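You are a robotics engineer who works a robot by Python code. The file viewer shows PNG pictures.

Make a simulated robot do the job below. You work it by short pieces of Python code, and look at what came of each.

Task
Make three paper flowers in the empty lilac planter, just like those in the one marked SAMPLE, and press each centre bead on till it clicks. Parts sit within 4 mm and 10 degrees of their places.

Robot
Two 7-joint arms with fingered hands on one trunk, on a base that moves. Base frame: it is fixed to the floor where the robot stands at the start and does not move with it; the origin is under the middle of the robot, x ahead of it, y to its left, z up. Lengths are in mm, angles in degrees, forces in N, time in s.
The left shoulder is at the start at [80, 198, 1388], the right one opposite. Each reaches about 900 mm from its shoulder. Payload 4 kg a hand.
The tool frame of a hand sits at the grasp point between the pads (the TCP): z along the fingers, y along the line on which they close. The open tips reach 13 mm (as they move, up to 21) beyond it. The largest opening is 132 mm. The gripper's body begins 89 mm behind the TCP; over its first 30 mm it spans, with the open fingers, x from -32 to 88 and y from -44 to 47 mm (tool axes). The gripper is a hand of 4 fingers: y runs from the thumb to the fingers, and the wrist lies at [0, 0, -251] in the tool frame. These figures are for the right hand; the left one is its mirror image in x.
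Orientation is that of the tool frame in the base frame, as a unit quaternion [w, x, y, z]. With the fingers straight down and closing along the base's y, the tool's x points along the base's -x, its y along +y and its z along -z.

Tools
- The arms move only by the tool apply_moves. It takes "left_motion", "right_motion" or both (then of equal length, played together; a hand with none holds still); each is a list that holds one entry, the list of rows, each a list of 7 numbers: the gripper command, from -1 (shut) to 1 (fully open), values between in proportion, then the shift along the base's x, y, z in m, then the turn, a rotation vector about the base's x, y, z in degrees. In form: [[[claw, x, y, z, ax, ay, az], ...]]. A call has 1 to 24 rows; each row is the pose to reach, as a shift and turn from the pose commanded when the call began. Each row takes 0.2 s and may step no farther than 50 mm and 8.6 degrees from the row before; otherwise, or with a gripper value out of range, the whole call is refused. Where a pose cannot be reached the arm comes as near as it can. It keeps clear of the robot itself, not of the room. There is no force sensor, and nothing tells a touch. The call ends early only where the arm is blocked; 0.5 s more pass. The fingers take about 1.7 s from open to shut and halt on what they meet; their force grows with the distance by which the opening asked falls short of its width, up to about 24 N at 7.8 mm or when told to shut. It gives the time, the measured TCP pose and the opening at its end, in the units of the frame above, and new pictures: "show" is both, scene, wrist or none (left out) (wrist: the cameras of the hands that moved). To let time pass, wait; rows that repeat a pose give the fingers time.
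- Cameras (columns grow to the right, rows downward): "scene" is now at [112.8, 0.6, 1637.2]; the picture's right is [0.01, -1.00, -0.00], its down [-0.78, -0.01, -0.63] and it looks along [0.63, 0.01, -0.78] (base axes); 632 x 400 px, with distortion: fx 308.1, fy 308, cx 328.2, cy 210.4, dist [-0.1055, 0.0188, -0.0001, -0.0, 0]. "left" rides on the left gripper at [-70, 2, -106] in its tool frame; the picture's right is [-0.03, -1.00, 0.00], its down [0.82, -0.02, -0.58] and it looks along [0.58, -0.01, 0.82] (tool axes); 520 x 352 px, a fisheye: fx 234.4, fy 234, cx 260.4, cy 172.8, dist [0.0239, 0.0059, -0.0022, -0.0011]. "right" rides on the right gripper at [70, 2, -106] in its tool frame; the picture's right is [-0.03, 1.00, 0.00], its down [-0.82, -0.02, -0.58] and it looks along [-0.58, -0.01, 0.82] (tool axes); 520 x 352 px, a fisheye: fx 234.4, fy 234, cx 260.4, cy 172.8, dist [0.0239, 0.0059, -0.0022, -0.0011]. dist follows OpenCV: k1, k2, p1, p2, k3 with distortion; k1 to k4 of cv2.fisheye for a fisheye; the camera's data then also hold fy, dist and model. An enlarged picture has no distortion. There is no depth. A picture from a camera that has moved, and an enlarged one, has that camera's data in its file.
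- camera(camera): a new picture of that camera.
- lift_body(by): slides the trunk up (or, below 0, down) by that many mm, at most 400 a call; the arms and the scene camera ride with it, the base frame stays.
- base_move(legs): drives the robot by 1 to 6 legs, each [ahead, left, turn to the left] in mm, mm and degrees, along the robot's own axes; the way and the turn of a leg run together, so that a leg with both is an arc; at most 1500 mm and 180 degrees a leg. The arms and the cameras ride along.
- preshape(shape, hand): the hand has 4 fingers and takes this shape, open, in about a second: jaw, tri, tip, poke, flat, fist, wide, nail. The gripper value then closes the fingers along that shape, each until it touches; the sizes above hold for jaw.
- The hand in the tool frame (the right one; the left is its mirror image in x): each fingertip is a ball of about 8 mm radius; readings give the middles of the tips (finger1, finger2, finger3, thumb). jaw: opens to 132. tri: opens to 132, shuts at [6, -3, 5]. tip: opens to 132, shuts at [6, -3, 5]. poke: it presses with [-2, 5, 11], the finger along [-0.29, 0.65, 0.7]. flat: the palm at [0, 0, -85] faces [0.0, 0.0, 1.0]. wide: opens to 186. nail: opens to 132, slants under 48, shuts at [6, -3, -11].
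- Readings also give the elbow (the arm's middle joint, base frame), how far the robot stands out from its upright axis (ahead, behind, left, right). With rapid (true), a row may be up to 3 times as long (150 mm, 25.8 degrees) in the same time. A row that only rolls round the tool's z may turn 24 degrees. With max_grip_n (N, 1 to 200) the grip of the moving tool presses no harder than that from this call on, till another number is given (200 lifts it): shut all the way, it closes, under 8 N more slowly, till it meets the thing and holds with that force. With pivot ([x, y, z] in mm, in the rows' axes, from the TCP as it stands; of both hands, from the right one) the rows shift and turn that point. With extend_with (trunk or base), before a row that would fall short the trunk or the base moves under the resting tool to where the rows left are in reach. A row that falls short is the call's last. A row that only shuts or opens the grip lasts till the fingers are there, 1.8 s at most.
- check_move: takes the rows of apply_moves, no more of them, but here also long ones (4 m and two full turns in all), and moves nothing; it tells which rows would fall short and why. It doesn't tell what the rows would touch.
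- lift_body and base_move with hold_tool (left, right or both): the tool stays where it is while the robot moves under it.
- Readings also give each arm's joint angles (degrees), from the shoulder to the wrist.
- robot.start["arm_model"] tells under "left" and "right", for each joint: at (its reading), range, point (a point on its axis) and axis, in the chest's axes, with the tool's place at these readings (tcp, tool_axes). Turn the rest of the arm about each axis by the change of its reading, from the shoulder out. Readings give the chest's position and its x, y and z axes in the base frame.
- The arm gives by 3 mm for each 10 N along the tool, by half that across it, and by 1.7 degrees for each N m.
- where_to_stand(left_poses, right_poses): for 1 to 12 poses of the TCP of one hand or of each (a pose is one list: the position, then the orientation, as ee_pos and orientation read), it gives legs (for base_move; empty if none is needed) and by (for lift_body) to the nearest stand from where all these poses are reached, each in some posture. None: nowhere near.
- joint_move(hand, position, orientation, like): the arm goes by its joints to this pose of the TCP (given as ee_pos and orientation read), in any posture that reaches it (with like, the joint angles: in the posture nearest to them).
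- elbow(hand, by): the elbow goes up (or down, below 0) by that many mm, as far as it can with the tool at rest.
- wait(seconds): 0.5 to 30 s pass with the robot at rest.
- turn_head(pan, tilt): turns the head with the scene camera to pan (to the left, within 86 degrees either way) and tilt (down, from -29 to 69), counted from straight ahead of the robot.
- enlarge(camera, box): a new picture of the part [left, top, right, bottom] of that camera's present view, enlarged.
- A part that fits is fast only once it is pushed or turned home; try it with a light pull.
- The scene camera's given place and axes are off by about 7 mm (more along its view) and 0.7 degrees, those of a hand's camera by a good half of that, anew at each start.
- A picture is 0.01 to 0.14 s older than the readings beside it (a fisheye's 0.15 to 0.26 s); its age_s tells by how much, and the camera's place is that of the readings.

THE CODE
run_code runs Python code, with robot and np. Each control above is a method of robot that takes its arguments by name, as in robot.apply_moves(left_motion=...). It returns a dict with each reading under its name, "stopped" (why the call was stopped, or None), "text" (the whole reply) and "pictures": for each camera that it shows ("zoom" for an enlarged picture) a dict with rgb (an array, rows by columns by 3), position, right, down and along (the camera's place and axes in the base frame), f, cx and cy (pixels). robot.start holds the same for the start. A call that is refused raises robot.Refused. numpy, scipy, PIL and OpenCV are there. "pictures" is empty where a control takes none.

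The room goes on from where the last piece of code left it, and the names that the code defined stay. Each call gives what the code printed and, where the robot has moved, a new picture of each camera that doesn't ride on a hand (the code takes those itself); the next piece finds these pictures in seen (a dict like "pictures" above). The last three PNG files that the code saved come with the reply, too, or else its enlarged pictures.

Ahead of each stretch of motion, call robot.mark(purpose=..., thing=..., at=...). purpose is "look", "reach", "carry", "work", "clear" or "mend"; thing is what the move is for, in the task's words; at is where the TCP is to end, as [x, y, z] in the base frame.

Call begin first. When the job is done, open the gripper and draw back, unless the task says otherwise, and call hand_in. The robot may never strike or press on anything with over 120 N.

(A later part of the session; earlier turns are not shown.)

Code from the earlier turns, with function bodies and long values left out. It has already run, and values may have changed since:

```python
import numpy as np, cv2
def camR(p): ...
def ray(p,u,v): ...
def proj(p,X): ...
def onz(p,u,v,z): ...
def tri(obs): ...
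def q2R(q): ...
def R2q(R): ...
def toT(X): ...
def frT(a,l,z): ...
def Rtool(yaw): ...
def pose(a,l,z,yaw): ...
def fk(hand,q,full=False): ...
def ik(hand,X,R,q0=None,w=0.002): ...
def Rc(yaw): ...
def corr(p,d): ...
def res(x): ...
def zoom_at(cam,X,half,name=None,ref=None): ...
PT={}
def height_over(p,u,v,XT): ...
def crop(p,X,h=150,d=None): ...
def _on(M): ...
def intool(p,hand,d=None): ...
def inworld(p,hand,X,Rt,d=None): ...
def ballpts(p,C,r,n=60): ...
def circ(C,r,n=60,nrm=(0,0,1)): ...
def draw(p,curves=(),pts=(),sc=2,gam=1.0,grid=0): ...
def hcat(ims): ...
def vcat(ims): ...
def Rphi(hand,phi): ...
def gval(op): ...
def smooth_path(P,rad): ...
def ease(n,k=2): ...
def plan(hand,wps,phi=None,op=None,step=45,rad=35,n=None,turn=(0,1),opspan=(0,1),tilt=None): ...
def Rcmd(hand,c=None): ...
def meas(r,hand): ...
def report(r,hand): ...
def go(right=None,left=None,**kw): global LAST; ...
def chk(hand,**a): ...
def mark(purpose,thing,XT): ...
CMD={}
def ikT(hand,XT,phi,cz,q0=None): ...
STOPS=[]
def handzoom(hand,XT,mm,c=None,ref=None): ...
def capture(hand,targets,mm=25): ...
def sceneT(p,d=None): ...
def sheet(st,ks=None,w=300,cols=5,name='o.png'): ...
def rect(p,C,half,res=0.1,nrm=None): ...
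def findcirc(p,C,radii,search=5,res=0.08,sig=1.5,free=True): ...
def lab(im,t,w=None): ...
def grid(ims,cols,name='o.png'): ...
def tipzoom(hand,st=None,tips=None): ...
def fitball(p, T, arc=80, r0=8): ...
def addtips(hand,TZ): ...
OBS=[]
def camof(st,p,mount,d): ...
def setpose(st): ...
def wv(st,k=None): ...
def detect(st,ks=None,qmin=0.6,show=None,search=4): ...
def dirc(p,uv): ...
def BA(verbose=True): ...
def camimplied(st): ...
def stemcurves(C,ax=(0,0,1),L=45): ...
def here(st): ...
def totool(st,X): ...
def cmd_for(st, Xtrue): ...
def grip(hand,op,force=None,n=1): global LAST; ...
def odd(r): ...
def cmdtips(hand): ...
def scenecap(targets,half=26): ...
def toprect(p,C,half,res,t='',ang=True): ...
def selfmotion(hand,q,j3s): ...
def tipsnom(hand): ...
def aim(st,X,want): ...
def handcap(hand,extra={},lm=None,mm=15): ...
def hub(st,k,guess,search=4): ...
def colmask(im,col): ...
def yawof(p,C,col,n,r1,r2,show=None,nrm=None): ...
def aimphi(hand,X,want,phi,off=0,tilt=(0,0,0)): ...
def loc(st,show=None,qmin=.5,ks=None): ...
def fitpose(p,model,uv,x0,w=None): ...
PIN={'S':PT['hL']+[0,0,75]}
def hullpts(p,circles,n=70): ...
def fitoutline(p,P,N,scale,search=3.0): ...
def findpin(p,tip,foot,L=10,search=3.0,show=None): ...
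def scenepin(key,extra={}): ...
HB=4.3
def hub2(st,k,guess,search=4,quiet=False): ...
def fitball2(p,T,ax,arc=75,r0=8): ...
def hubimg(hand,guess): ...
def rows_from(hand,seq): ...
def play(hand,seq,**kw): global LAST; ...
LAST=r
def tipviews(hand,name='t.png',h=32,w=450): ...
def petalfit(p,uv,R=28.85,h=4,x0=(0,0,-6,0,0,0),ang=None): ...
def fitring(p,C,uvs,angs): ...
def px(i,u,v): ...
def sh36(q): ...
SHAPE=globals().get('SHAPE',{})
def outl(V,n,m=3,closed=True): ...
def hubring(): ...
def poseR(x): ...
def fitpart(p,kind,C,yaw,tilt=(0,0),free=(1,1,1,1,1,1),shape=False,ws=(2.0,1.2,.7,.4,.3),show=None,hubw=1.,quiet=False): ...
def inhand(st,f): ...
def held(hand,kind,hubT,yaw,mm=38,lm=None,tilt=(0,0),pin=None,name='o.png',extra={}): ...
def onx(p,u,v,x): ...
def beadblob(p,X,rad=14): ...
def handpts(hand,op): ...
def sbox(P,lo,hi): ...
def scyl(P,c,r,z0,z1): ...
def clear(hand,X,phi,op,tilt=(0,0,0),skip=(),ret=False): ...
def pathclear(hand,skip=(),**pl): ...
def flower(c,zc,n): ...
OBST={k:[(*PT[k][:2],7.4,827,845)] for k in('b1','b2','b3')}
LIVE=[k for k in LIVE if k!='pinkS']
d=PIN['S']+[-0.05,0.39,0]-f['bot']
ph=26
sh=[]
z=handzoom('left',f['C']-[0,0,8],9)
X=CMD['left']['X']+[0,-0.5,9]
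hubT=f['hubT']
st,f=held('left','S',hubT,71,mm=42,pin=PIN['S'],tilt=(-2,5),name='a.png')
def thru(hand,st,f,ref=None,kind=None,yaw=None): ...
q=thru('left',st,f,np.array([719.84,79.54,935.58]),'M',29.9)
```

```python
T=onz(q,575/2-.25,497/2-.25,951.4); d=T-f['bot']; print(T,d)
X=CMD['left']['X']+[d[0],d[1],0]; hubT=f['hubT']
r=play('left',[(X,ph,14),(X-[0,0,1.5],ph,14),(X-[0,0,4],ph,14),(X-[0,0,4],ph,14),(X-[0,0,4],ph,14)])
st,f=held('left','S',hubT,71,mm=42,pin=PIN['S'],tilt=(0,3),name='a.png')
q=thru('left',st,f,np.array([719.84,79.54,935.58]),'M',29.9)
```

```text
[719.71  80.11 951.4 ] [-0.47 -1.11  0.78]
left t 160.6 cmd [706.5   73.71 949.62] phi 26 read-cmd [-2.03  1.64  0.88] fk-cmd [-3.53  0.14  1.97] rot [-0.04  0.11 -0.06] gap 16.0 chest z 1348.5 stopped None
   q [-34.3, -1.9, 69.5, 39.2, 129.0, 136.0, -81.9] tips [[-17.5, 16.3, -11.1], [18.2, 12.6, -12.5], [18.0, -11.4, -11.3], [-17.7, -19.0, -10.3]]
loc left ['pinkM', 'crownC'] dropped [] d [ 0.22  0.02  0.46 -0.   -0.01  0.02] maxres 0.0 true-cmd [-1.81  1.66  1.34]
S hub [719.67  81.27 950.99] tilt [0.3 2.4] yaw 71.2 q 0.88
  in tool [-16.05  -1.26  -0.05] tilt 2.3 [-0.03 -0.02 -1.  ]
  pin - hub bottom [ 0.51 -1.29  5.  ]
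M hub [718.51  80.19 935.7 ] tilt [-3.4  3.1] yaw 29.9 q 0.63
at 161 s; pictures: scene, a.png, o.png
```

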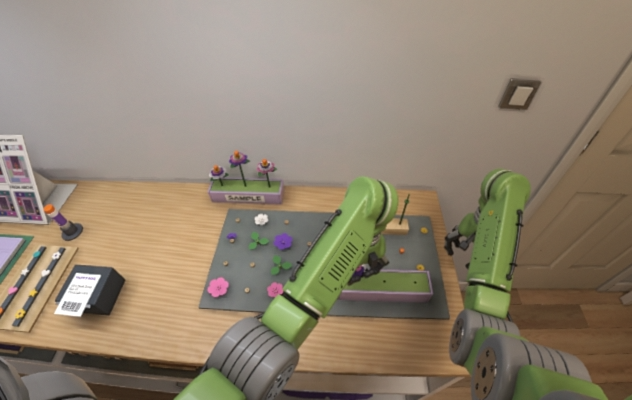

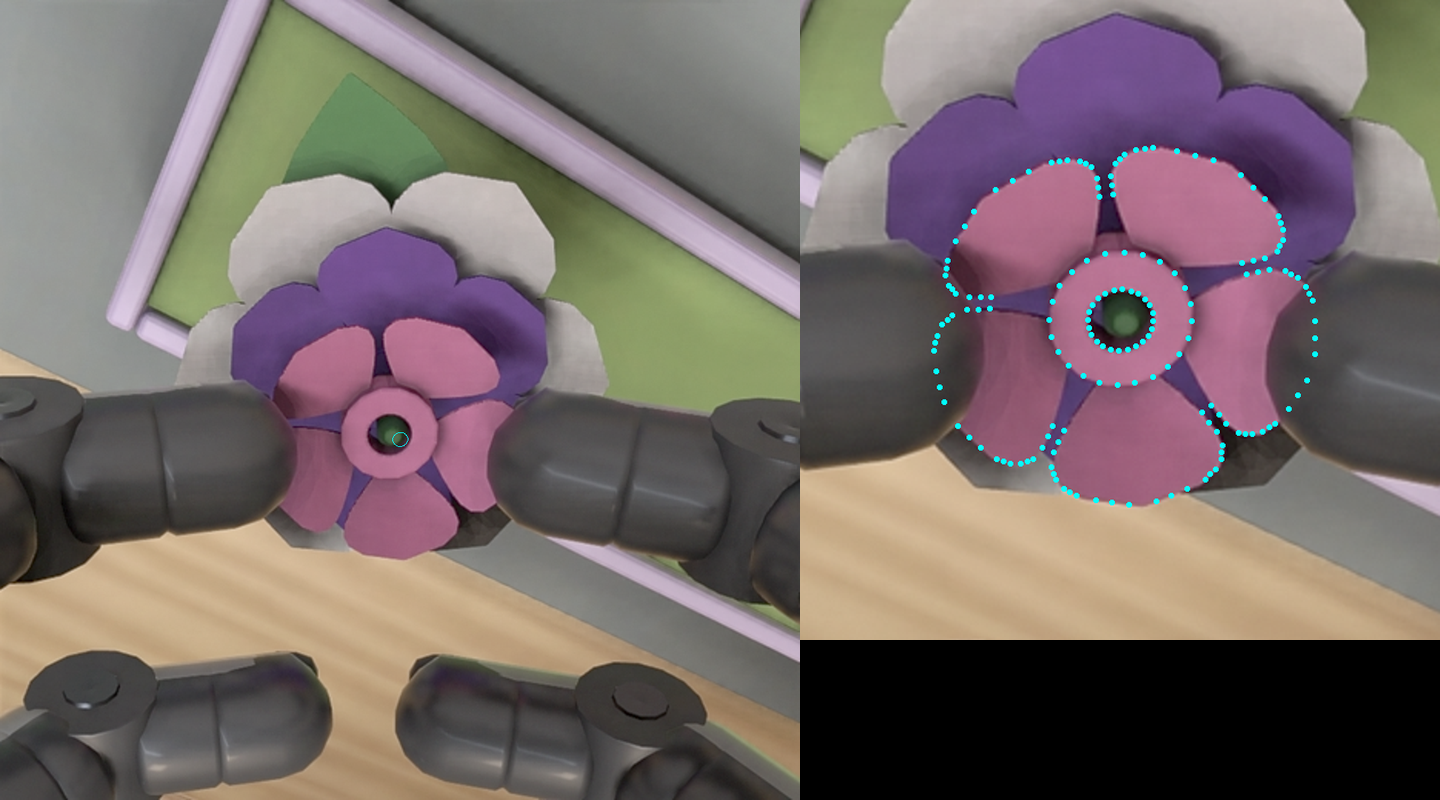

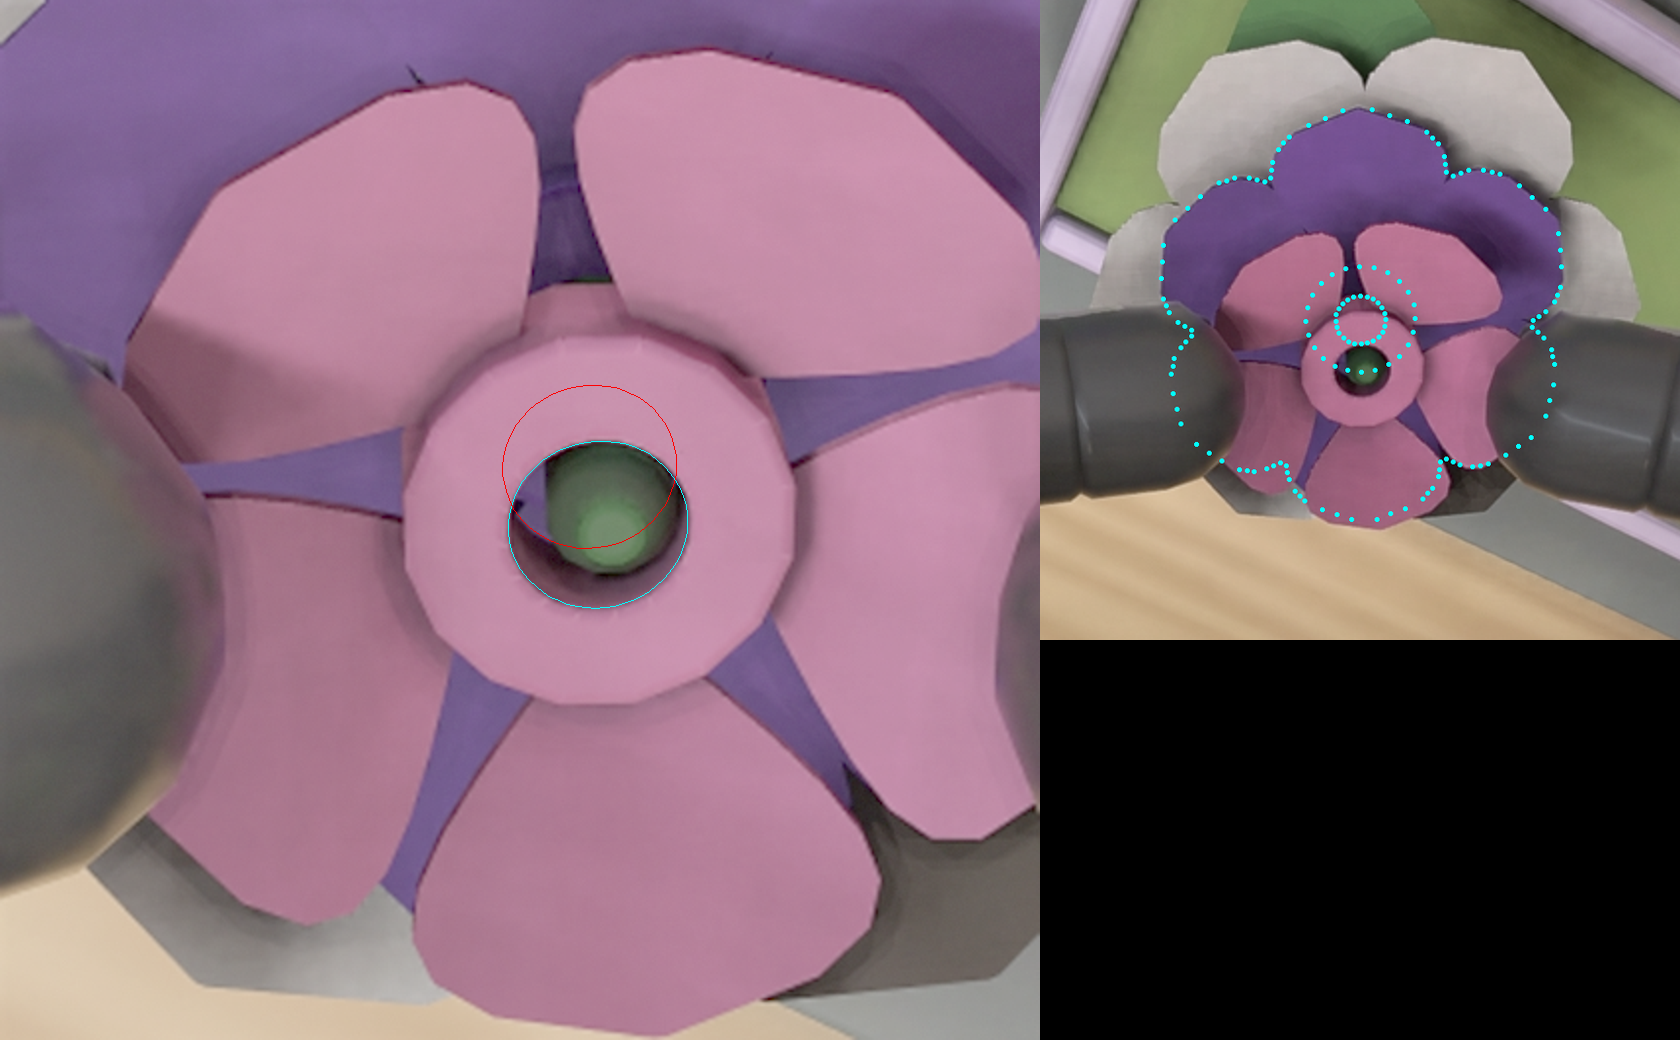

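```python
X=CMD['left']['X']+[0.3,-0.5,0]
mark('clear','pink small petal',X-[0,0,5])
r=play('left',[(X-[0,0,2.5],ph,14),(X-[0,0,5],ph,14),(X-[0,0,5],ph,14),(X-[0,0,5],ph,34),(X-[0,0,5],ph,34)],max_grip_n=4)
st=handcap('left',{'big':(-16,0,5,40),'pin':(-16,0,-3,12)},lm=LIVE); p=wv(st,'big'); sh=[]
f=fitpart(p,'S',np.array([720,80,940.2]),71,show=sh)
fm=fitpart(p,'M',np.array([719.8,80,935.6]),30,hubw=0,show=sh)
findpin(wv(st,'pin'),PIN['S'],PIN['S']-[0,0,30],L=8,show=sh)
hcat(sh).save('o.png')
SH={'left':toT(np.array(LAST['chest position'])+np.array(LAST['chest axes']).T@[78.7,197.9,0]),'right':toT(np.array(LAST['chest position'])+np.array(LAST['chest axes']).T@[78.7,-197.9,0])}; print(SH)
prev={}
for s in STOPS:
    h=s['hand']
    if h=='scene' or 'pose' not in s or not np.any(s['d']): continue
    P,R=here(s); c=s['c']['X']; W=c-Rcmd(h,s['c'])[:,2]*181; e=(W-SH[h])[:2]; rr=np.linalg.norm(e); e/=rr; t=np.array([-e[1],e[0]]); az=np.arctan2(e[1],e[0])
    o=P-c; print(h,s['r']['time_s'],c.round(),'dtan %.1f'%((az-prev.get(h,(az,0))[0])*rr),'dz %.1f'%(c[2]-prev.get(h,(0,c[2]))[1]),'| rad %.1f tan %.1f z %.1f'%(o[:2]@e,o[:2]@t,o[2])); prev[h]=(az,c[2])
```

```text
left t 162.3 cmd [706.8   73.21 944.62] phi 26 read-cmd [-3.65  1.65 -0.12] fk-cmd [-3.05  0.11  1.99] rot [ 0.    0.   -0.06] gap 32.9 chest z 1348.5 stopped None
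   q [-34.3, -1.6, 68.4, 39.5, 129.7, 135.0, -81.2] tips [[-18.2, 24.7, -11.5], [18.1, 25.1, -10.1], [17.4, -24.7, -11.6], [-18.1, -24.9, -10.6]]
loc left ['pinkM', 'crownC'] dropped [] d [ 2.14 -0.55  1.14 -0.04 -0.04 -0.01] maxres 0.01 true-cmd [-1.51  1.1   1.02]
S hub [719.45  79.58 940.1 ] tilt [ 0.  -0.2] yaw 70.2 q 0.95
M hub [718.59  79.9  935.56] tilt [-0.4 -0.5] yaw 30.0 q 0.85
pin [719.42  80.15 951.7 ] q 0.94 dr -0.02
{'left': array([ 313.83,  329.11, 1348.54]), 'right': array([ 321.3 ,  -66.61, 1348.07])}
right 6.3 [ 622. -116.  987.] dtan 0.0 dz 0.0 | rad 0.4 tan -0.9 z -0.4
right 9.8 [ 800.  -45. 1005.] dtan 100.0 dz 17.8 | rad 1.3 tan 0.3 z 0.1
right 12.5 [922. -24. 948.] dtan 15.5 dz -57.0 | rad 0.5 tan 0.8 z -0.4
right 15.2 [922. -26. 891.] dtan -1.7 dz -57.1 | rad 0.2 tan -1.5 z 8.8
right 17.6 [922. -26. 891.] dtan 0.0 dz 0.0 | rad 0.1 tan -1.3 z 10.4
right 22.3 [922. -27. 900.] dtan -1.1 dz 9.6 | rad 0.0 tan 0.3 z -0.6
right 23.0 [923. -26. 891.] dtan 0.9 dz -9.5 | rad 0.2 tan 0.4 z -0.1
right 24.2 [923. -26. 891.] dtan 0.0 dz 0.0 | rad 0.1 tan 0.5 z -0.4
right 25.4 [923. -26. 939.] dtan 0.0 dz 48.0 | rad -1.5 tan -0.3 z -3.8
right 27.9 [719.  62. 952.] dtan 101.9 dz 12.6 | rad -2.5 tan 1.2 z 0.6
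right 29.2 [719.  62. 952.] dtan 0.0 dz 0.0 | rad -0.9 tan -0.0 z -1.1
right 29.9 [721.  62. 945.] dtan 0.1 dz -7.0 | rad -1.4 tan 0.4 z 0.2
right 31.6 [722.  62. 930.] dtan -0.4 dz -15.0 | rad -0.8 tan 0.8 z -0.0
right 33.3 [721.  61. 906.] dtan -0.4 dz -24.0 | rad -0.0 tan 1.1 z 3.0
right 34.6 [721.  61. 912.] dtan 0.0 dz 6.5 | rad -0.2 tan 0.3 z -0.1
left 52.2 [778. 169. 977.] dtan 0.0 dz 0.0 | rad -2.0 tan -0.2 z 0.5
left 55.6 [778. 169. 892.] dtan 0.0 dz -85.0 | rad -2.5 tan -0.3 z -1.1
left 57.5 [781. 167. 845.] dtan -0.8 dz -47.0 | rad -2.7 tan -0.7 z -0.1
left 59.0 [781. 167. 844.] dtan 0.3 dz -1.3 | rad -2.1 tan -0.6 z 1.5
left 60.3 [781. 167. 860.] dtan 0.0 dz 16.0 | rad -0.9 tan 0.1 z 0.3
left 62.0 [787. 199. 859.] dtan 32.3 dz -0.7 | rad -0.4 tan -0.5 z 2.6
left 63.2 [787. 200. 840.] dtan 0.7 dz -18.6 | rad -0.6 tan -0.0 z 4.4
left 63.5 [787. 200. 838.] dtan -0.6 dz -2.2 | rad -1.4 tan 0.6 z 4.4
left 64.2 [787. 200. 838.] dtan 0.0 dz 0.0 | rad -1.5 tan 0.4 z 4.6
left 65.1 [787. 200. 843.] dtan 0.0 dz 5.3 | rad -0.9 tan -0.0 z 1.6
left 67.0 [787. 199. 842.] dtan -0.6 dz -1.6 | rad -1.3 tan 0.4 z 1.8
left 68.1 [787. 199. 846.] dtan 0.0 dz 4.0 | rad -1.6 tan 1.0 z 0.8
left 69.4 [787. 199. 844.] dtan 0.0 dz -2.0 | rad 0.2 tan 0.3 z 2.2
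left 71.1 [787. 199. 843.] dtan 0.0 dz -1.0 | rad -0.2 tan 0.6 z 2.4
left 72.6 [787. 199. 852.] dtan 0.4 dz 9.0 | rad -0.6 tan 0.6 z 1.5
left 74.7 [729.  75. 972.] dtan -137.5 dz 120.5 | rad -0.5 tan -0.2 z 1.4
left 75.8 [729.  75. 962.] dtan 0.4 dz -10.8 | rad -1.3 tan -0.7 z 3.0
left 77.4 [730.  75. 952.] dtan 0.5 dz -9.5 | rad -0.2 tan -0.7 z 1.6
left 82.2 [730.  75. 952.] dtan 0.0 dz 0.0 | rad -0.0 tan -0.8 z 1.8
left 84.4 [701. 206. 872.] dtan 97.7 dz -80.3 | rad -1.9 tan -1.1 z 5.2
left 85.7 [703. 206. 846.] dtan 0.9 dz -25.4 | rad -2.3 tan -0.1 z 0.8
left 87.5 [703. 205. 848.] dtan -1.0 dz 1.4 | rad -1.9 tan -0.1 z 2.0
left 88.4 [702. 205. 846.] dtan -0.1 dz -2.2 | rad -1.1 tan 0.3 z 2.6
left 89.9 [702. 205. 857.] dtan -0.1 dz 11.0 | rad -1.7 tan -0.4 z 0.6
left 92.4 [721.  79. 968.] dtan -115.4 dz 111.5 | rad -0.4 tan -1.5 z 0.0
left 95.9 [726. 152. 907.] dtan 64.8 dz -61.3 | rad -1.8 tan -0.3 z 0.9
left 97.4 [727. 148. 850.] dtan -3.4 dz -57.2 | rad -1.7 tan -0.6 z 3.2
left 99.7 [727. 162. 826.] dtan 12.8 dz -23.5 | rad -1.8 tan 0.0 z 1.7
left 102.3 [727. 147. 826.] dtan -13.4 dz -0.5 | rad -1.3 tan 0.4 z 2.1
left 106.7 [727. 148. 825.] dtan 0.5 dz -0.5 | rad -1.2 tan -0.0 z 2.2
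left 108.4 [726. 161. 825.] dtan 11.5 dz 0.0 | rad -1.3 tan -0.2 z 2.5
left 109.9 [728. 154. 825.] dtan -5.1 dz 0.0 | rad -2.0 tan 0.1 z 1.1
left 110.8 [728. 153. 824.] dtan -1.5 dz -1.5 | rad -1.3 tan 0.9 z 1.5
left 112.0 [728. 153. 824.] dtan 0.0 dz 0.0 | rad -1.6 tan -0.1 z 1.6
left 119.3 [720.  81. 960.] dtan -69.6 dz 136.8 | rad -2.6 tan 3.0 z 1.8
left 119.3 [720.  81. 960.] dtan 0.0 dz 0.0 | rad -2.6 tan 3.0 z 1.8
left 121.3 [735. 152. 858.] dtan 68.3 dz -102.4 | rad -1.4 tan -1.0 z 1.7
left 123.2 [736. 151. 824.] dtan -0.2 dz -34.4 | rad -1.2 tan 0.3 z 2.7
left 123.7 [736. 151. 824.] dtan 0.0 dz 0.0 | rad -1.3 tan 0.4 z 2.4
left 124.6 [736. 151. 832.] dtan 0.0 dz 8.5 | rad -2.0 tan 0.4 z 1.6
left 126.9 [723.  80. 953.] dtan -115.4 dz 120.5 | rad -2.3 tan -0.4 z 2.8
left 128.0 [723.  80. 942.] dtan 0.2 dz -11.0 | rad -1.7 tan -0.6 z 1.7
left 129.5 [723.  80. 937.] dtan 0.0 dz -5.0 | rad -1.4 tan -0.8 z 1.4
left 131.8 [858. 204. 854.] dtan 233.8 dz -82.6 | rad -1.8 tan 1.7 z 2.6
left 134.0 [858. 203. 828.] dtan -1.0 dz -26.3 | rad -1.7 tan 0.3 z 1.1
left 137.2 [722.  78. 946.] dtan -154.7 dz 118.1 | rad -1.6 tan -0.1 z 1.6
left 138.3 [722.  79. 935.] dtan -0.2 dz -11.0 | rad -2.2 tan -1.0 z 2.5
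left 139.5 [722.  79. 935.] dtan 0.0 dz 0.0 | rad -2.2 tan -0.8 z 2.0
left 141.7 [722.  80. 932.] dtan 1.2 dz -2.4 | rad -1.8 tan -0.1 z 2.1
left 142.8 [722.  79. 936.] dtan -0.5 dz 3.2 | rad -1.3 tan -0.2 z 1.3
left 144.4 [722.  79. 936.] dtan 0.0 dz 0.0 | rad -1.4 tan -0.4 z 1.4
left 150.2 [788.  38. 860.] dtan 10.8 dz -75.5 | rad 0.1 tan 0.0 z 1.8
left 151.5 [782.  38. 830.] dtan -3.2 dz -29.8 | rad -1.0 tan -0.1 z 1.8
left 153.0 [782.  38. 830.] dtan 0.0 dz 0.0 | rad -0.4 tan -0.3 z 3.0
left 153.9 [783.  38. 838.] dtan 0.5 dz 8.0 | rad -1.1 tan -0.5 z 0.9
left 157.3 [706.  73. 958.] dtan -19.9 dz 119.3 | rad -1.3 tan -1.4 z 2.8
left 158.4 [707.  75. 945.] dtan 2.1 dz -13.0 | rad 0.1 tan -0.5 z 9.3
left 159.3 [707.  75. 954.] dtan -0.4 dz 9.0 | rad -1.6 tan -0.4 z 1.4
left 160.6 [706.  74. 950.] dtan -1.2 dz -4.0 | rad -2.4 tan 0.4 z 1.3
left 162.3 [707.  73. 945.] dtan -0.3 dz -5.0 | rad -1.9 tan 0.1 z 1.0
at 162 s; pictures: scene, o.png
```

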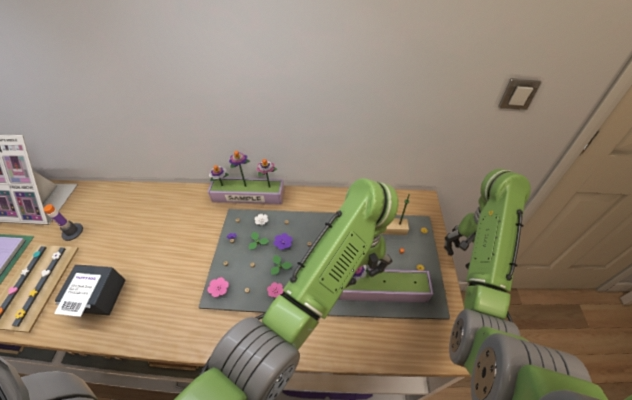

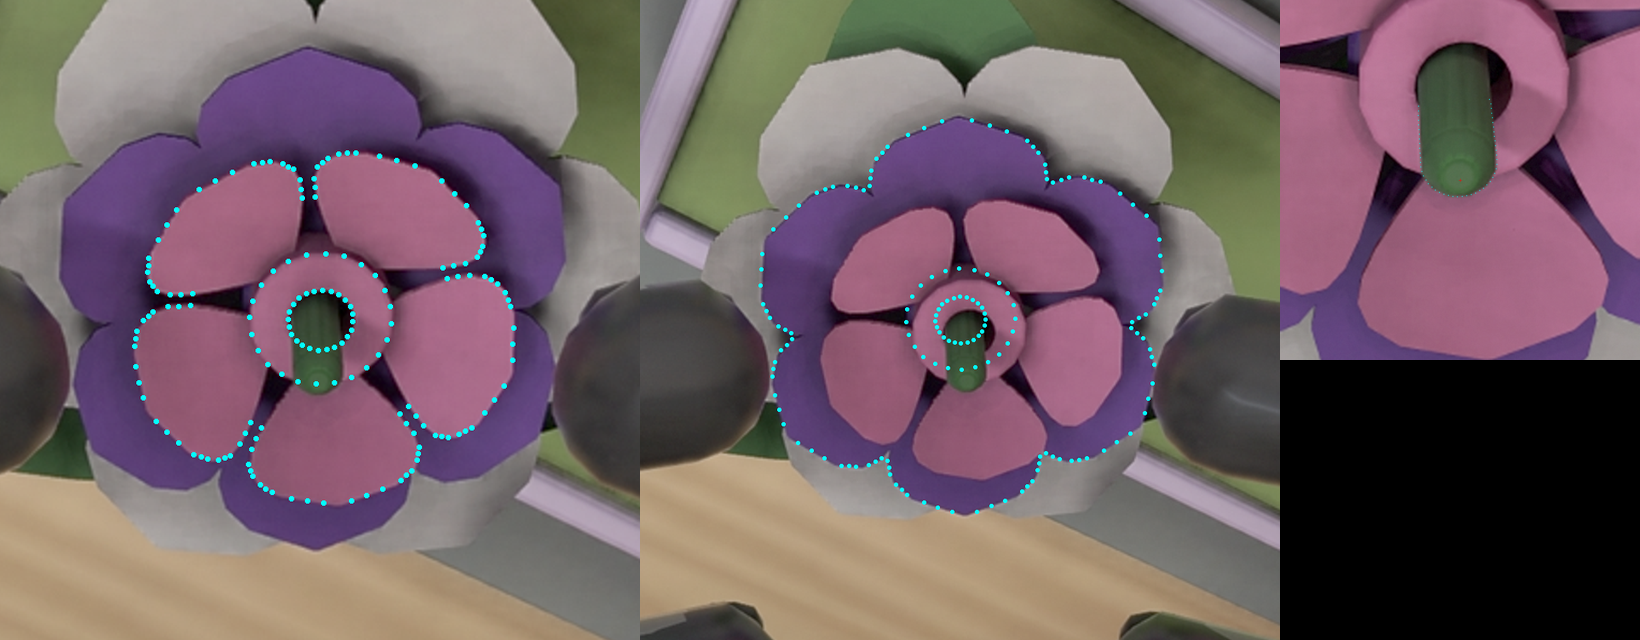

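```python
PIN['S']=np.array([719.6,80.1,951.7]); OBST['flS']=flower((720,80),922,4); OBST.pop('pinkS')
def bestyaw(q,kind,C,**kw):
    n=SHAPE[kind][0]; return max([fitpart(q,kind,C,y,free=(1,1,0,0,0,1),quiet=True,ws=(1,.6,.4,.3),**kw) for y in np.arange(0,360/n,360/n/6)],key=lambda f:f['q'])
for k in('crownC','crownB'):
    c=sorted([(np.linalg.norm(PT[k]-wv(s,k)['position']),i) for i,s in enumerate(STOPS) if k in s['z'] and any(o[0] is s and o[1]==k for o in OBS)])[:3]
    for d,i in c:
        f=bestyaw(wv(STOPS[i],k),'C',PT[k]); print(k,i,d.round(),f['C'],f['yaw']%36,f['q'])
for ph in(160,170,180,190,200,210):
    X=aimphi('right',PT['crownC'],(18,0,-2.5),ph); print(ph,end=' '); clear('right',X,ph,28,skip=['crownC'])
```

```text
crownC 68 197.0 [ 785.47 -113.91  831.83] 15.282441297040569 0.9517543859649122
crownC 69 197.0 [ 785.47 -113.87  831.83] 15.295859584806106 0.9517543859649122
crownC 70 201.0 [ 785.46 -113.88  831.83] 15.332296623048967 0.9824561403508771
crownB 1 361.0 [ 916.64 -146.49  831.83] 19.52339347449362 0.9780701754385965
crownB 0 453.0 [ 916.58 -146.55  831.83] 19.3969423376484 0.9254385964912281
160 [(5.8, 'b3', 'finger'), (23.2, 'planter', 'finger'), (55.4, 'b2', 'finger'), (57.0, 'rack', 'finger')]
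170 [(1.4, 'b3', 'finger'), (27.0, 'planter', 'finger'), (51.0, 'b2', 'finger'), (56.6, 'stemL', 'body')]
180 [(2.5, 'b3', 'finger'), (24.0, 'planter', 'finger'), (46.6, 'b2', 'finger'), (53.8, 'stemL', 'body')]
190 [(8.4, 'b3', 'finger'), (14.3, 'planter', 'finger'), (45.3, 'b2', 'finger'), (57.0, 'stemL', 'body')]
200 [(4.7, 'planter', 'finger'), (14.1, 'b3', 'finger'), (47.2, 'b2', 'finger'), (58.6, 'stemL', 'body')]
210 [(-4.2, 'planter', 'finger'), (18.5, 'b3', 'finger'), (51.8, 'b2', 'finger'), (55.9, 'stemL', 'body')]
at 162 s; pictures: none, as the robot has not moved
```

```python
OFFR=np.array([-0.5,0.4,0.0])
XG=aimphi('right',PT['crownC'],(18,0,-2.5),195.3,off=OFFR)
mark('reach','yellow crown',XG)
r=robot.preshape(shape='nail',hand='right'); LAST=r; CMD['right']['op']=132; report(r,'right'); print(odd(r))
XR=XG+[0,0,30]
plr=dict(wps=[XR+[3,-35,68],XR+[0,0,40],XR],phi=195.3,op=28,turn=(0.0,0.7),opspan=(0,.45),rad=25,step=25)
XL=np.array([775.,270,905])
pll=dict(wps=[CMD['left']['X']+[0,0,28],XL+[-10,-40,65],XL],phi=60,op=34,turn=(0.2,0.9),rad=30)
pathclear('right',skip=['crownC'],**plr); pathclear('left',**pll); print(chk('right',**plr)); print(chk('left',**pll))
```

```text
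right t 163.2 cmd [ 789.42 -214.46  906.6 ] phi 135 read-cmd [ 0.47 -0.9  -2.  ] fk-cmd [-1.64 -2.   -1.06] rot [-0.19  0.17  0.12] gap 126.3 chest z 1348.5 stopped None
   q [18.9, 36.1, -13.9, 91.0, 118.9, 148.9, 56.1] tips [[17.9, 72.5, 5.8], [-18.4, 73.0, 5.8], [-18.4, -73.1, 6.0], [18.7, -73.6, 5.7]]
[]
11 rows; [(13.7, 'planter', 'finger', [803.0, -110.0, 859.0]), (26.7, 'b3', 'finger', [803.0, -110.0, 859.0]), (59.3, 'b2', 'finger', [803.0, -110.0, 859.0]), (63.1, 'stemL', 'body', [803.0, -110.0, 866.0])]
8 rows; [(12.6, 'flS', 'finger', [707.0, 73.0, 950.0]), (65.2, 'leafB', 'finger', [775.0, 270.0, 905.0]), (68.6, 'pinkM', 'finger', [775.0, 270.0, 905.0]), (69.1, 'purpL', 'finger', [775.0, 270.0, 905.0])]
every row is in reach
right fingertips at the last pose, as now bent (base frame): [[723.0, -258.0, 852.0], [759.0, -259.0, 852.0], [757.0, -405.0, 852.0], [721.0, -404.0, 852.0]]
every row is in reach
left fingertips at the last pose, as now bent (base frame): [[814.0, 73.0, 917.0], [788.0, 49.0, 917.0], [823.0, 12.0, 917.0], [849.0, 37.0, 917.0]]
at 163 s; pictures: scene
```

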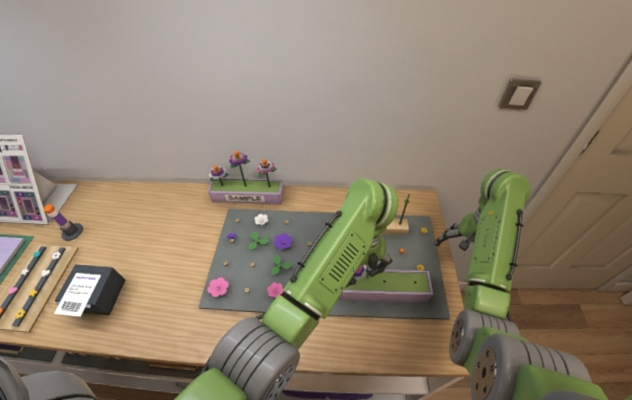

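```python
plr['turn']=(0,.62)
r=go(right=plr,left=pll,settle=3,max_grip_n=20)
st,f=held('right','C',np.array([18,0,27.5]),15.3,mm=34)
```

```text
right t 166.4 cmd [ 803.28 -109.6   859.33] phi 195.3 read-cmd [ 1.32  0.02 -2.33] fk-cmd [-0.16 -0.11 -0.54] rot [ 0.22  0.06 -0.03] gap 28.9 chest z 1348.8 stopped None
   q [6.7, 32.9, -13.7, 86.9, 130.2, 134.5, 19.2] tips [[18.2, 22.3, -10.6], [-18.0, 22.0, -10.9], [-18.2, -22.9, -11.5], [18.5, -22.3, -10.0]]
left t 166.4 cmd [775. 270. 905.] phi 60 read-cmd [-2.62  1.39  2.9 ] fk-cmd [-3.03  3.45  3.56] rot [-0.03  0.41 -0.12] gap 33.2 chest z 1348.8 stopped None
   q [-8.3, -1.9, 60.8, 44.5, 133.0, 130.1, -70.0] tips [[-18.2, 24.7, -11.5], [18.1, 25.1, -10.1], [17.4, -24.7, -11.6], [-18.1, -24.9, -10.6]]
loc right ['hM', 'hR', 'crownA', 'crownC', 'crownB'] dropped [] d [-0.8  -1.63  0.55 -0.01 -0.04  0.03] maxres 0.06 true-cmd [ 0.52 -1.61 -1.78]
C hub [ 785.42 -114.01  831.62] tilt [-0.3 -0.2] yaw 15.3 q 0.99
  in tool [18.48  2.09 25.92] tilt 0.5 [ 0.    0.01 -1.  ]
at 166 s; pictures: scene, o.png
```

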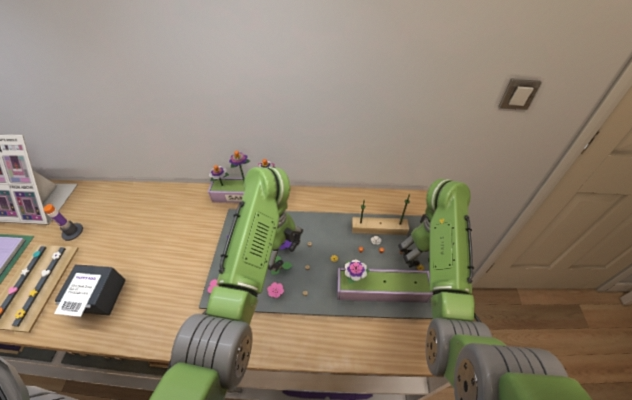

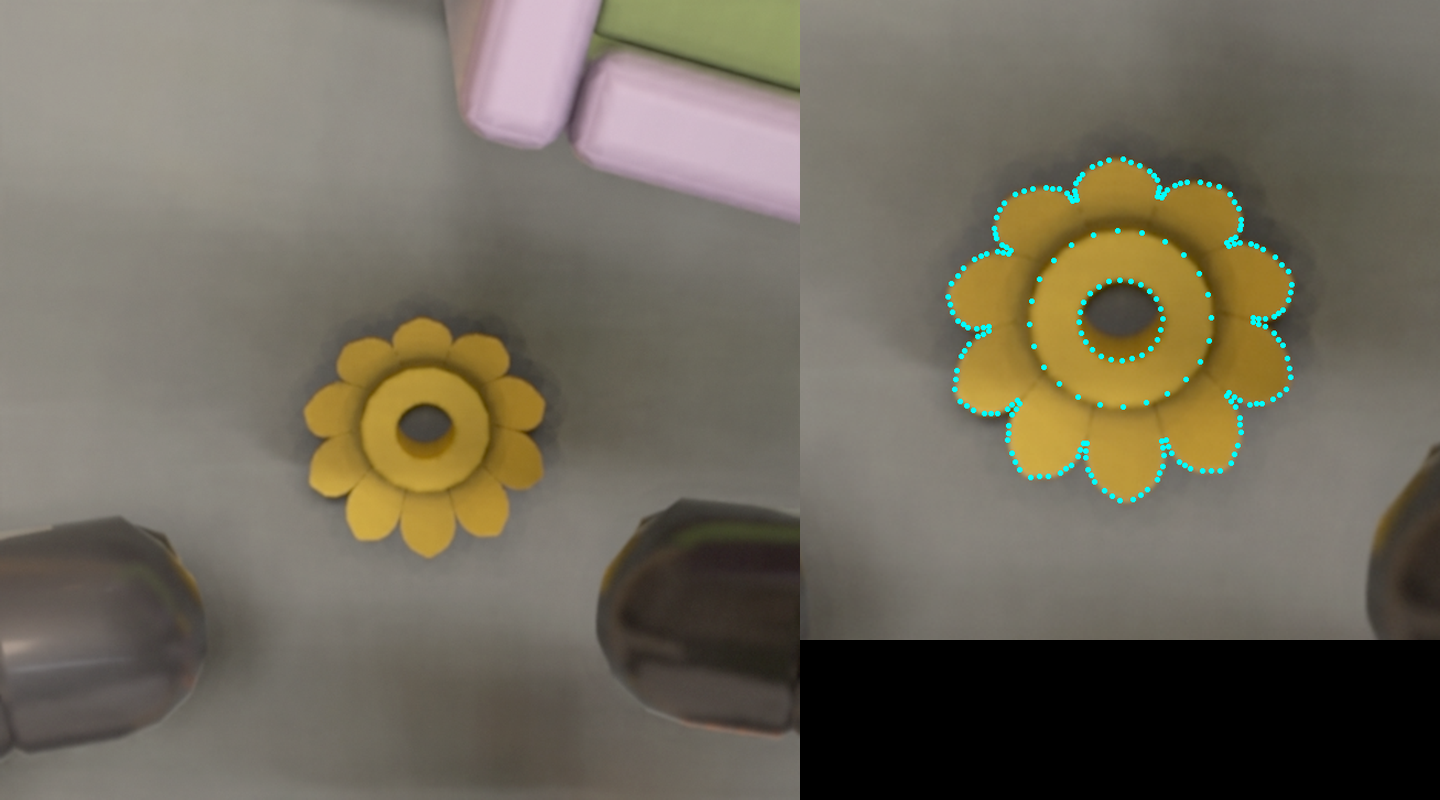

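```python
LIVE=[k for k in LIVE if k!='crownC']
X=aim(st,f['C'],(18,0,-2.4))+[0.1,-0.3,-0.5]; print(X); ph=195.3
r=play('right',[(X+[0,0,21],ph,28),(X+[0,0,10],ph,28),(X+[0,0,3],ph,28),(X,ph,28),(X,ph,28),(X,ph,28)])
st,f=held('right','C',np.array([18,0,-2.4]),15.3,mm=28)
```

```text
[ 802.36 -107.94  830.52]
right t 167.7 cmd [ 802.36 -107.94  830.52] phi 195.3 read-cmd [ 0.36 -0.21 -0.72] fk-cmd [-1.17 -0.04 -0.01] rot [ 0.36 -0.02 -0.15] gap 28.9 chest z 1348.8 stopped None
   q [6.5, 32.5, -14.7, 83.5, 135.4, 126.5, 24.6] tips [[18.2, 22.3, -10.6], [-18.0, 22.0, -10.9], [-18.2, -22.9, -11.5], [18.5, -22.3, -10.0]]
loc right ['hR', 'crownA', 'crownB'] dropped [] d [-0.65 -1.55 -0.24 -0.07 -0.04  0.06] maxres 0.01 true-cmd [-0.29 -1.76 -0.96]
C hub [ 785.31 -113.89  831.62] tilt [-0.2 -0.1] yaw 15.3 q 1.0
  in tool [17.27  0.37 -2.09] tilt 0.4 [-0.    0.01 -1.  ]
at 168 s; pictures: scene, o.png
```

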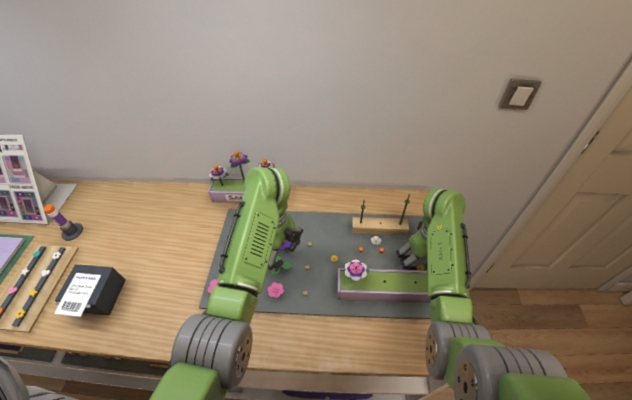

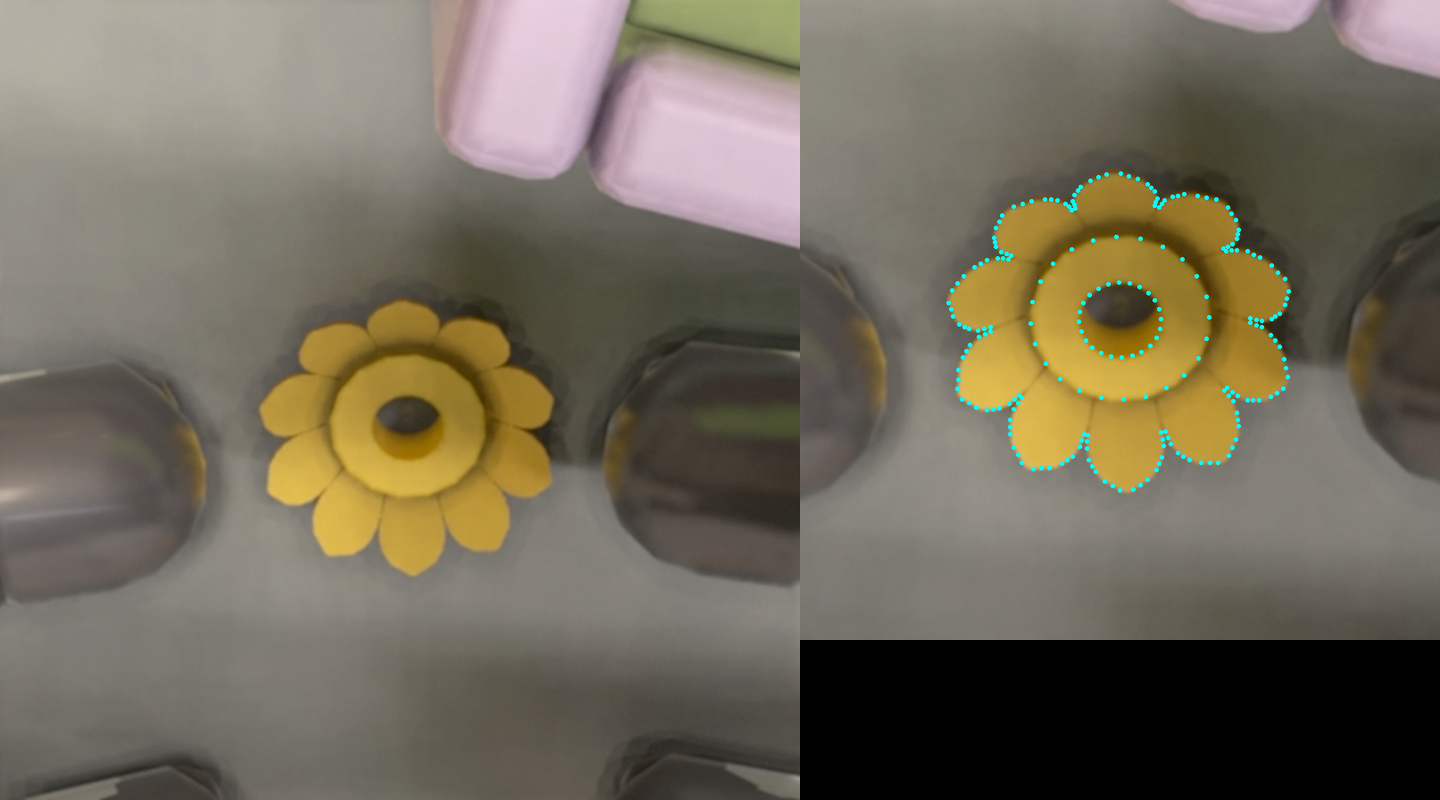

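```python
r=grip('right',8,3,1)
st,f=held('right','C',np.array([17.6,0.2,-2.]),15.3,mm=28,name='a.png')
X=CMD['right']['X']
if f['q']>.55 and np.abs(f['hubT']-[18,0,-2]).max()<2:
    r=play('right',[(X+[0,0,3],ph,8),(X+[0,0,8],ph,8),(X+[0,0,8],ph,8),(X+[0,0,8],ph,8)])
    st,f=held('right','C',f['hubT'],f['yaw'],mm=28,tilt=f['x'][3:5])
```

```text
right t 169.1 cmd [ 802.36 -107.94  830.52] phi 195.3 read-cmd [ 0.33 -0.11 -0.42] fk-cmd [-1.23 -0.01  0.04] rot [ 0.25 -0.05 -0.15] gap 12.0 chest z 1348.8 stopped None
   q [6.5, 32.5, -14.7, 83.5, 135.4, 126.5, 24.6] tips [[17.6, 14.7, -10.6], [-18.2, 11.4, -12.0], [-17.8, -12.3, -12.2], [17.5, -15.2, -11.3]]
loc right ['hR', 'crownA', 'crownB'] dropped [] d [-0.59 -1.9   0.26 -0.04 -0.09  0.06] maxres 0.02 true-cmd [-0.26 -2.01 -0.16]
C hub [ 785.01 -114.51  831.59] tilt [ 0.2 -0.6] yaw 15.4 q 0.87
  in tool [17.69  0.11 -1.28] tilt 0.5 [ 0.01  0.   -1.  ]
right t 170.0 cmd [ 802.36 -107.94  838.52] phi 195.3 read-cmd [ 0.67  0.51 -0.52] fk-cmd [-0.71  0.51  0.82] rot [ 0.11  0.03 -0.03] gap 12.5 chest z 1348.8 stopped None
   q [6.4, 32.3, -14.1, 84.7, 133.8, 128.9, 23.1] tips [[17.9, 14.2, -11.0], [-18.1, 9.8, -11.8], [-17.8, -12.3, -12.2], [17.5, -15.2, -11.3]]
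loc right ['hM', 'hR', 'crownA', 'crownB'] dropped [] d [-1.11 -1.67 -0.    0.08 -0.07  0.01] maxres 0.07 true-cmd [-0.44 -1.16 -0.52]
C hub [ 785.07 -114.23  839.68] tilt [ 1.5 -0.4] yaw 15.4 q 0.89
  in tool [17.6  -0.5  -1.71] tilt 1.4 [ 0.01 -0.02 -1.  ]
at 170 s; pictures: scene, a.png, o.png
```

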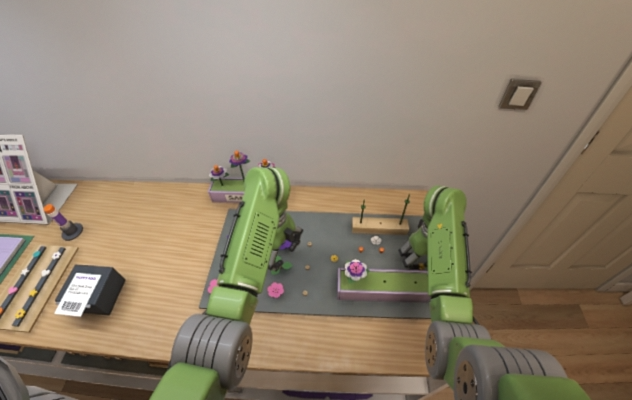

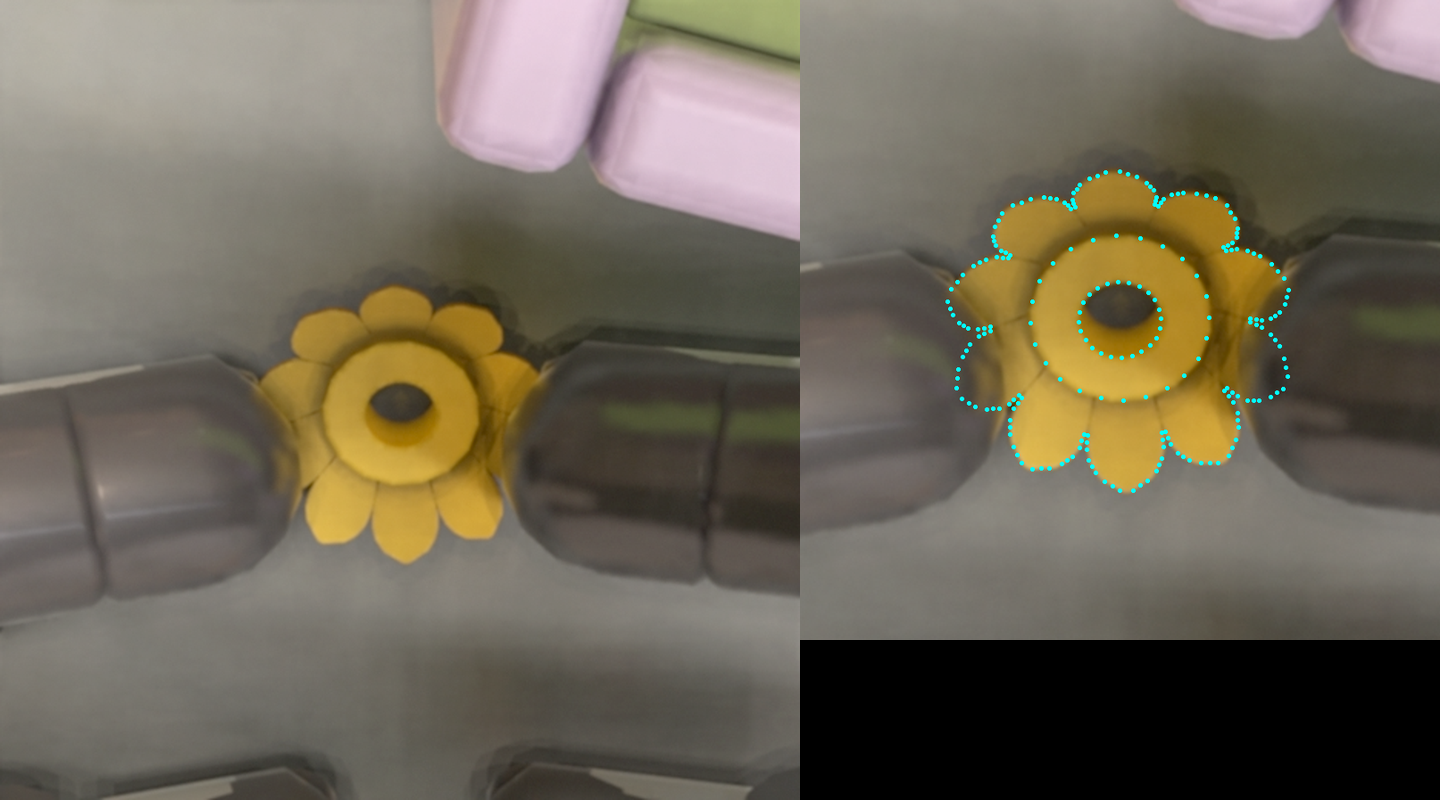

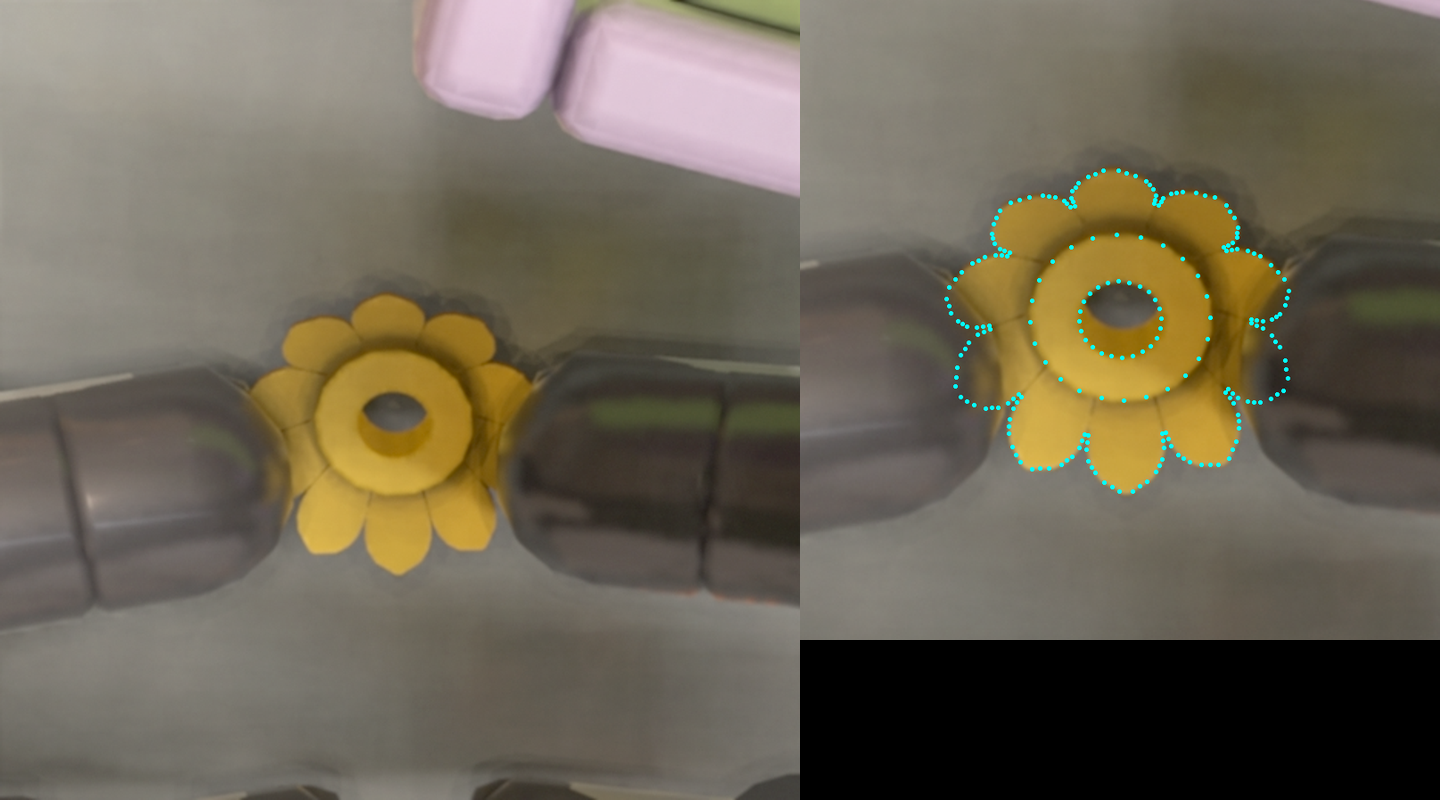

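```python
hubT=f['hubT']; OBST.pop('crownC'); X0=CMD['right']['X']
for ph in(173.4,137.4):
    X=aimphi('right',PIN['S']+[0,0,HB+3],hubT,ph,off=np.array([-0.8,-0.3,-0.3]))
    pl=dict(wps=[X0+[2,0,62],X+[22,-70,12],X+[0,0,12],X],phi=ph,rad=30,step=32,turn=(.25,.85))
    pathclear('right',**pl); print(chk('right',**pl))
```

```text
11 rows; [(11.0, 'planter', 'finger', [802.0, -108.0, 842.0]), (12.1, 'flS', 'finger', [738.0, 79.0, 958.0]), (17.9, 'b3', 'finger', [802.0, -108.0, 842.0]), (56.4, 'b2', 'finger', [802.0, -108.0, 842.0])]
every row is in reach
right fingertips at the last pose, as now bent (base frame): [[719.0, -113.0, 967.0], [751.0, -130.0, 968.0], [742.0, -151.0, 968.0], [708.0, -139.0, 967.0]]
12 rows; [(10.9, 'planter', 'finger', [802.0, -108.0, 842.0]), (12.4, 'flS', 'finger', [734.0, 69.0, 958.0]), (17.7, 'b3', 'finger', [802.0, -108.0, 842.0]), (56.2, 'b2', 'finger', [802.0, -108.0, 842.0])]
every row is in reach
right fingertips at the last pose, as now bent (base frame): [[726.0, -118.0, 967.0], [741.0, -151.0, 968.0], [722.0, -163.0, 968.0], [701.0, -133.0, 967.0]]
at 170 s; pictures: scene
```

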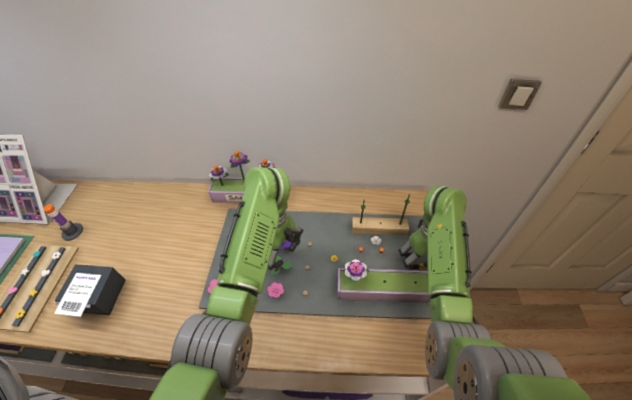

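```python
ph=173.4; X=aimphi('right',PIN['S']+[0,0,HB+3],hubT,ph,off=np.array([-0.8,-0.3,-0.3]))
pl=dict(wps=[X0+[2,0,62],X+[22,-70,12],X+[0,0,12],X],phi=ph,rad=30,step=32,turn=(.25,.85))
mark('carry','yellow crown',X-[0,0,9])
r=go(right=pl,settle=3)
st,f=held('right','C',hubT,29.5,mm=34,pin=PIN['S'])
sh=[]; fm=fitpart(wv(st,'big'),'S',np.array([719.45,79.58,940.1]),70.2,free=(1,1,1,0,0,0),hubw=0,show=sh)
fm2=fitpart(wv(st,'big'),'M',np.array([718.59,79.9,935.56]),30,free=(1,1,1,0,0,0),hubw=0,show=sh); hcat(sh).save('a.png')
```

```text
right t 173.7 cmd [737.94  78.87 957.59] phi 173.4 read-cmd [ 0.34 -1.56 -0.89] fk-cmd [-0.27 -1.5  -0.73] rot [-0.12  0.1  -0.06] gap 10.8 chest z 1347.8 stopped None
   q [-17.7, 1.0, 48.0, 69.1, 105.9, 163.6, 41.5] tips [[17.6, 14.5, -10.9], [-18.2, 9.3, -12.1], [-18.1, -10.7, -11.6], [17.5, -15.2, -11.3]]
loc right ['hM', 'hR', 'pinkM', 'leafB'] dropped [] d [ 0.22  0.12  0.9  -0.04 -0.06 -0.04] maxres 0.03 true-cmd [ 0.55 -1.44  0.  ]
C hub [721.62  79.43 957.87] tilt [ 0.9 -2.3] yaw 29.4 q 0.87
  in tool [16.99  0.02 -0.28] tilt 2.5 [ 0.04 -0.02 -1.  ]
  pin - hub bottom [-2.19  0.6  -1.88]
S hub [720.34  78.9  940.44] tilt [0. 0.] yaw 70.2 q 0.8
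M hub [719.4   79.19 935.53] tilt [0. 0.] yaw 30.0 q 0.83
at 174 s; pictures: scene, o.png, a.png
```

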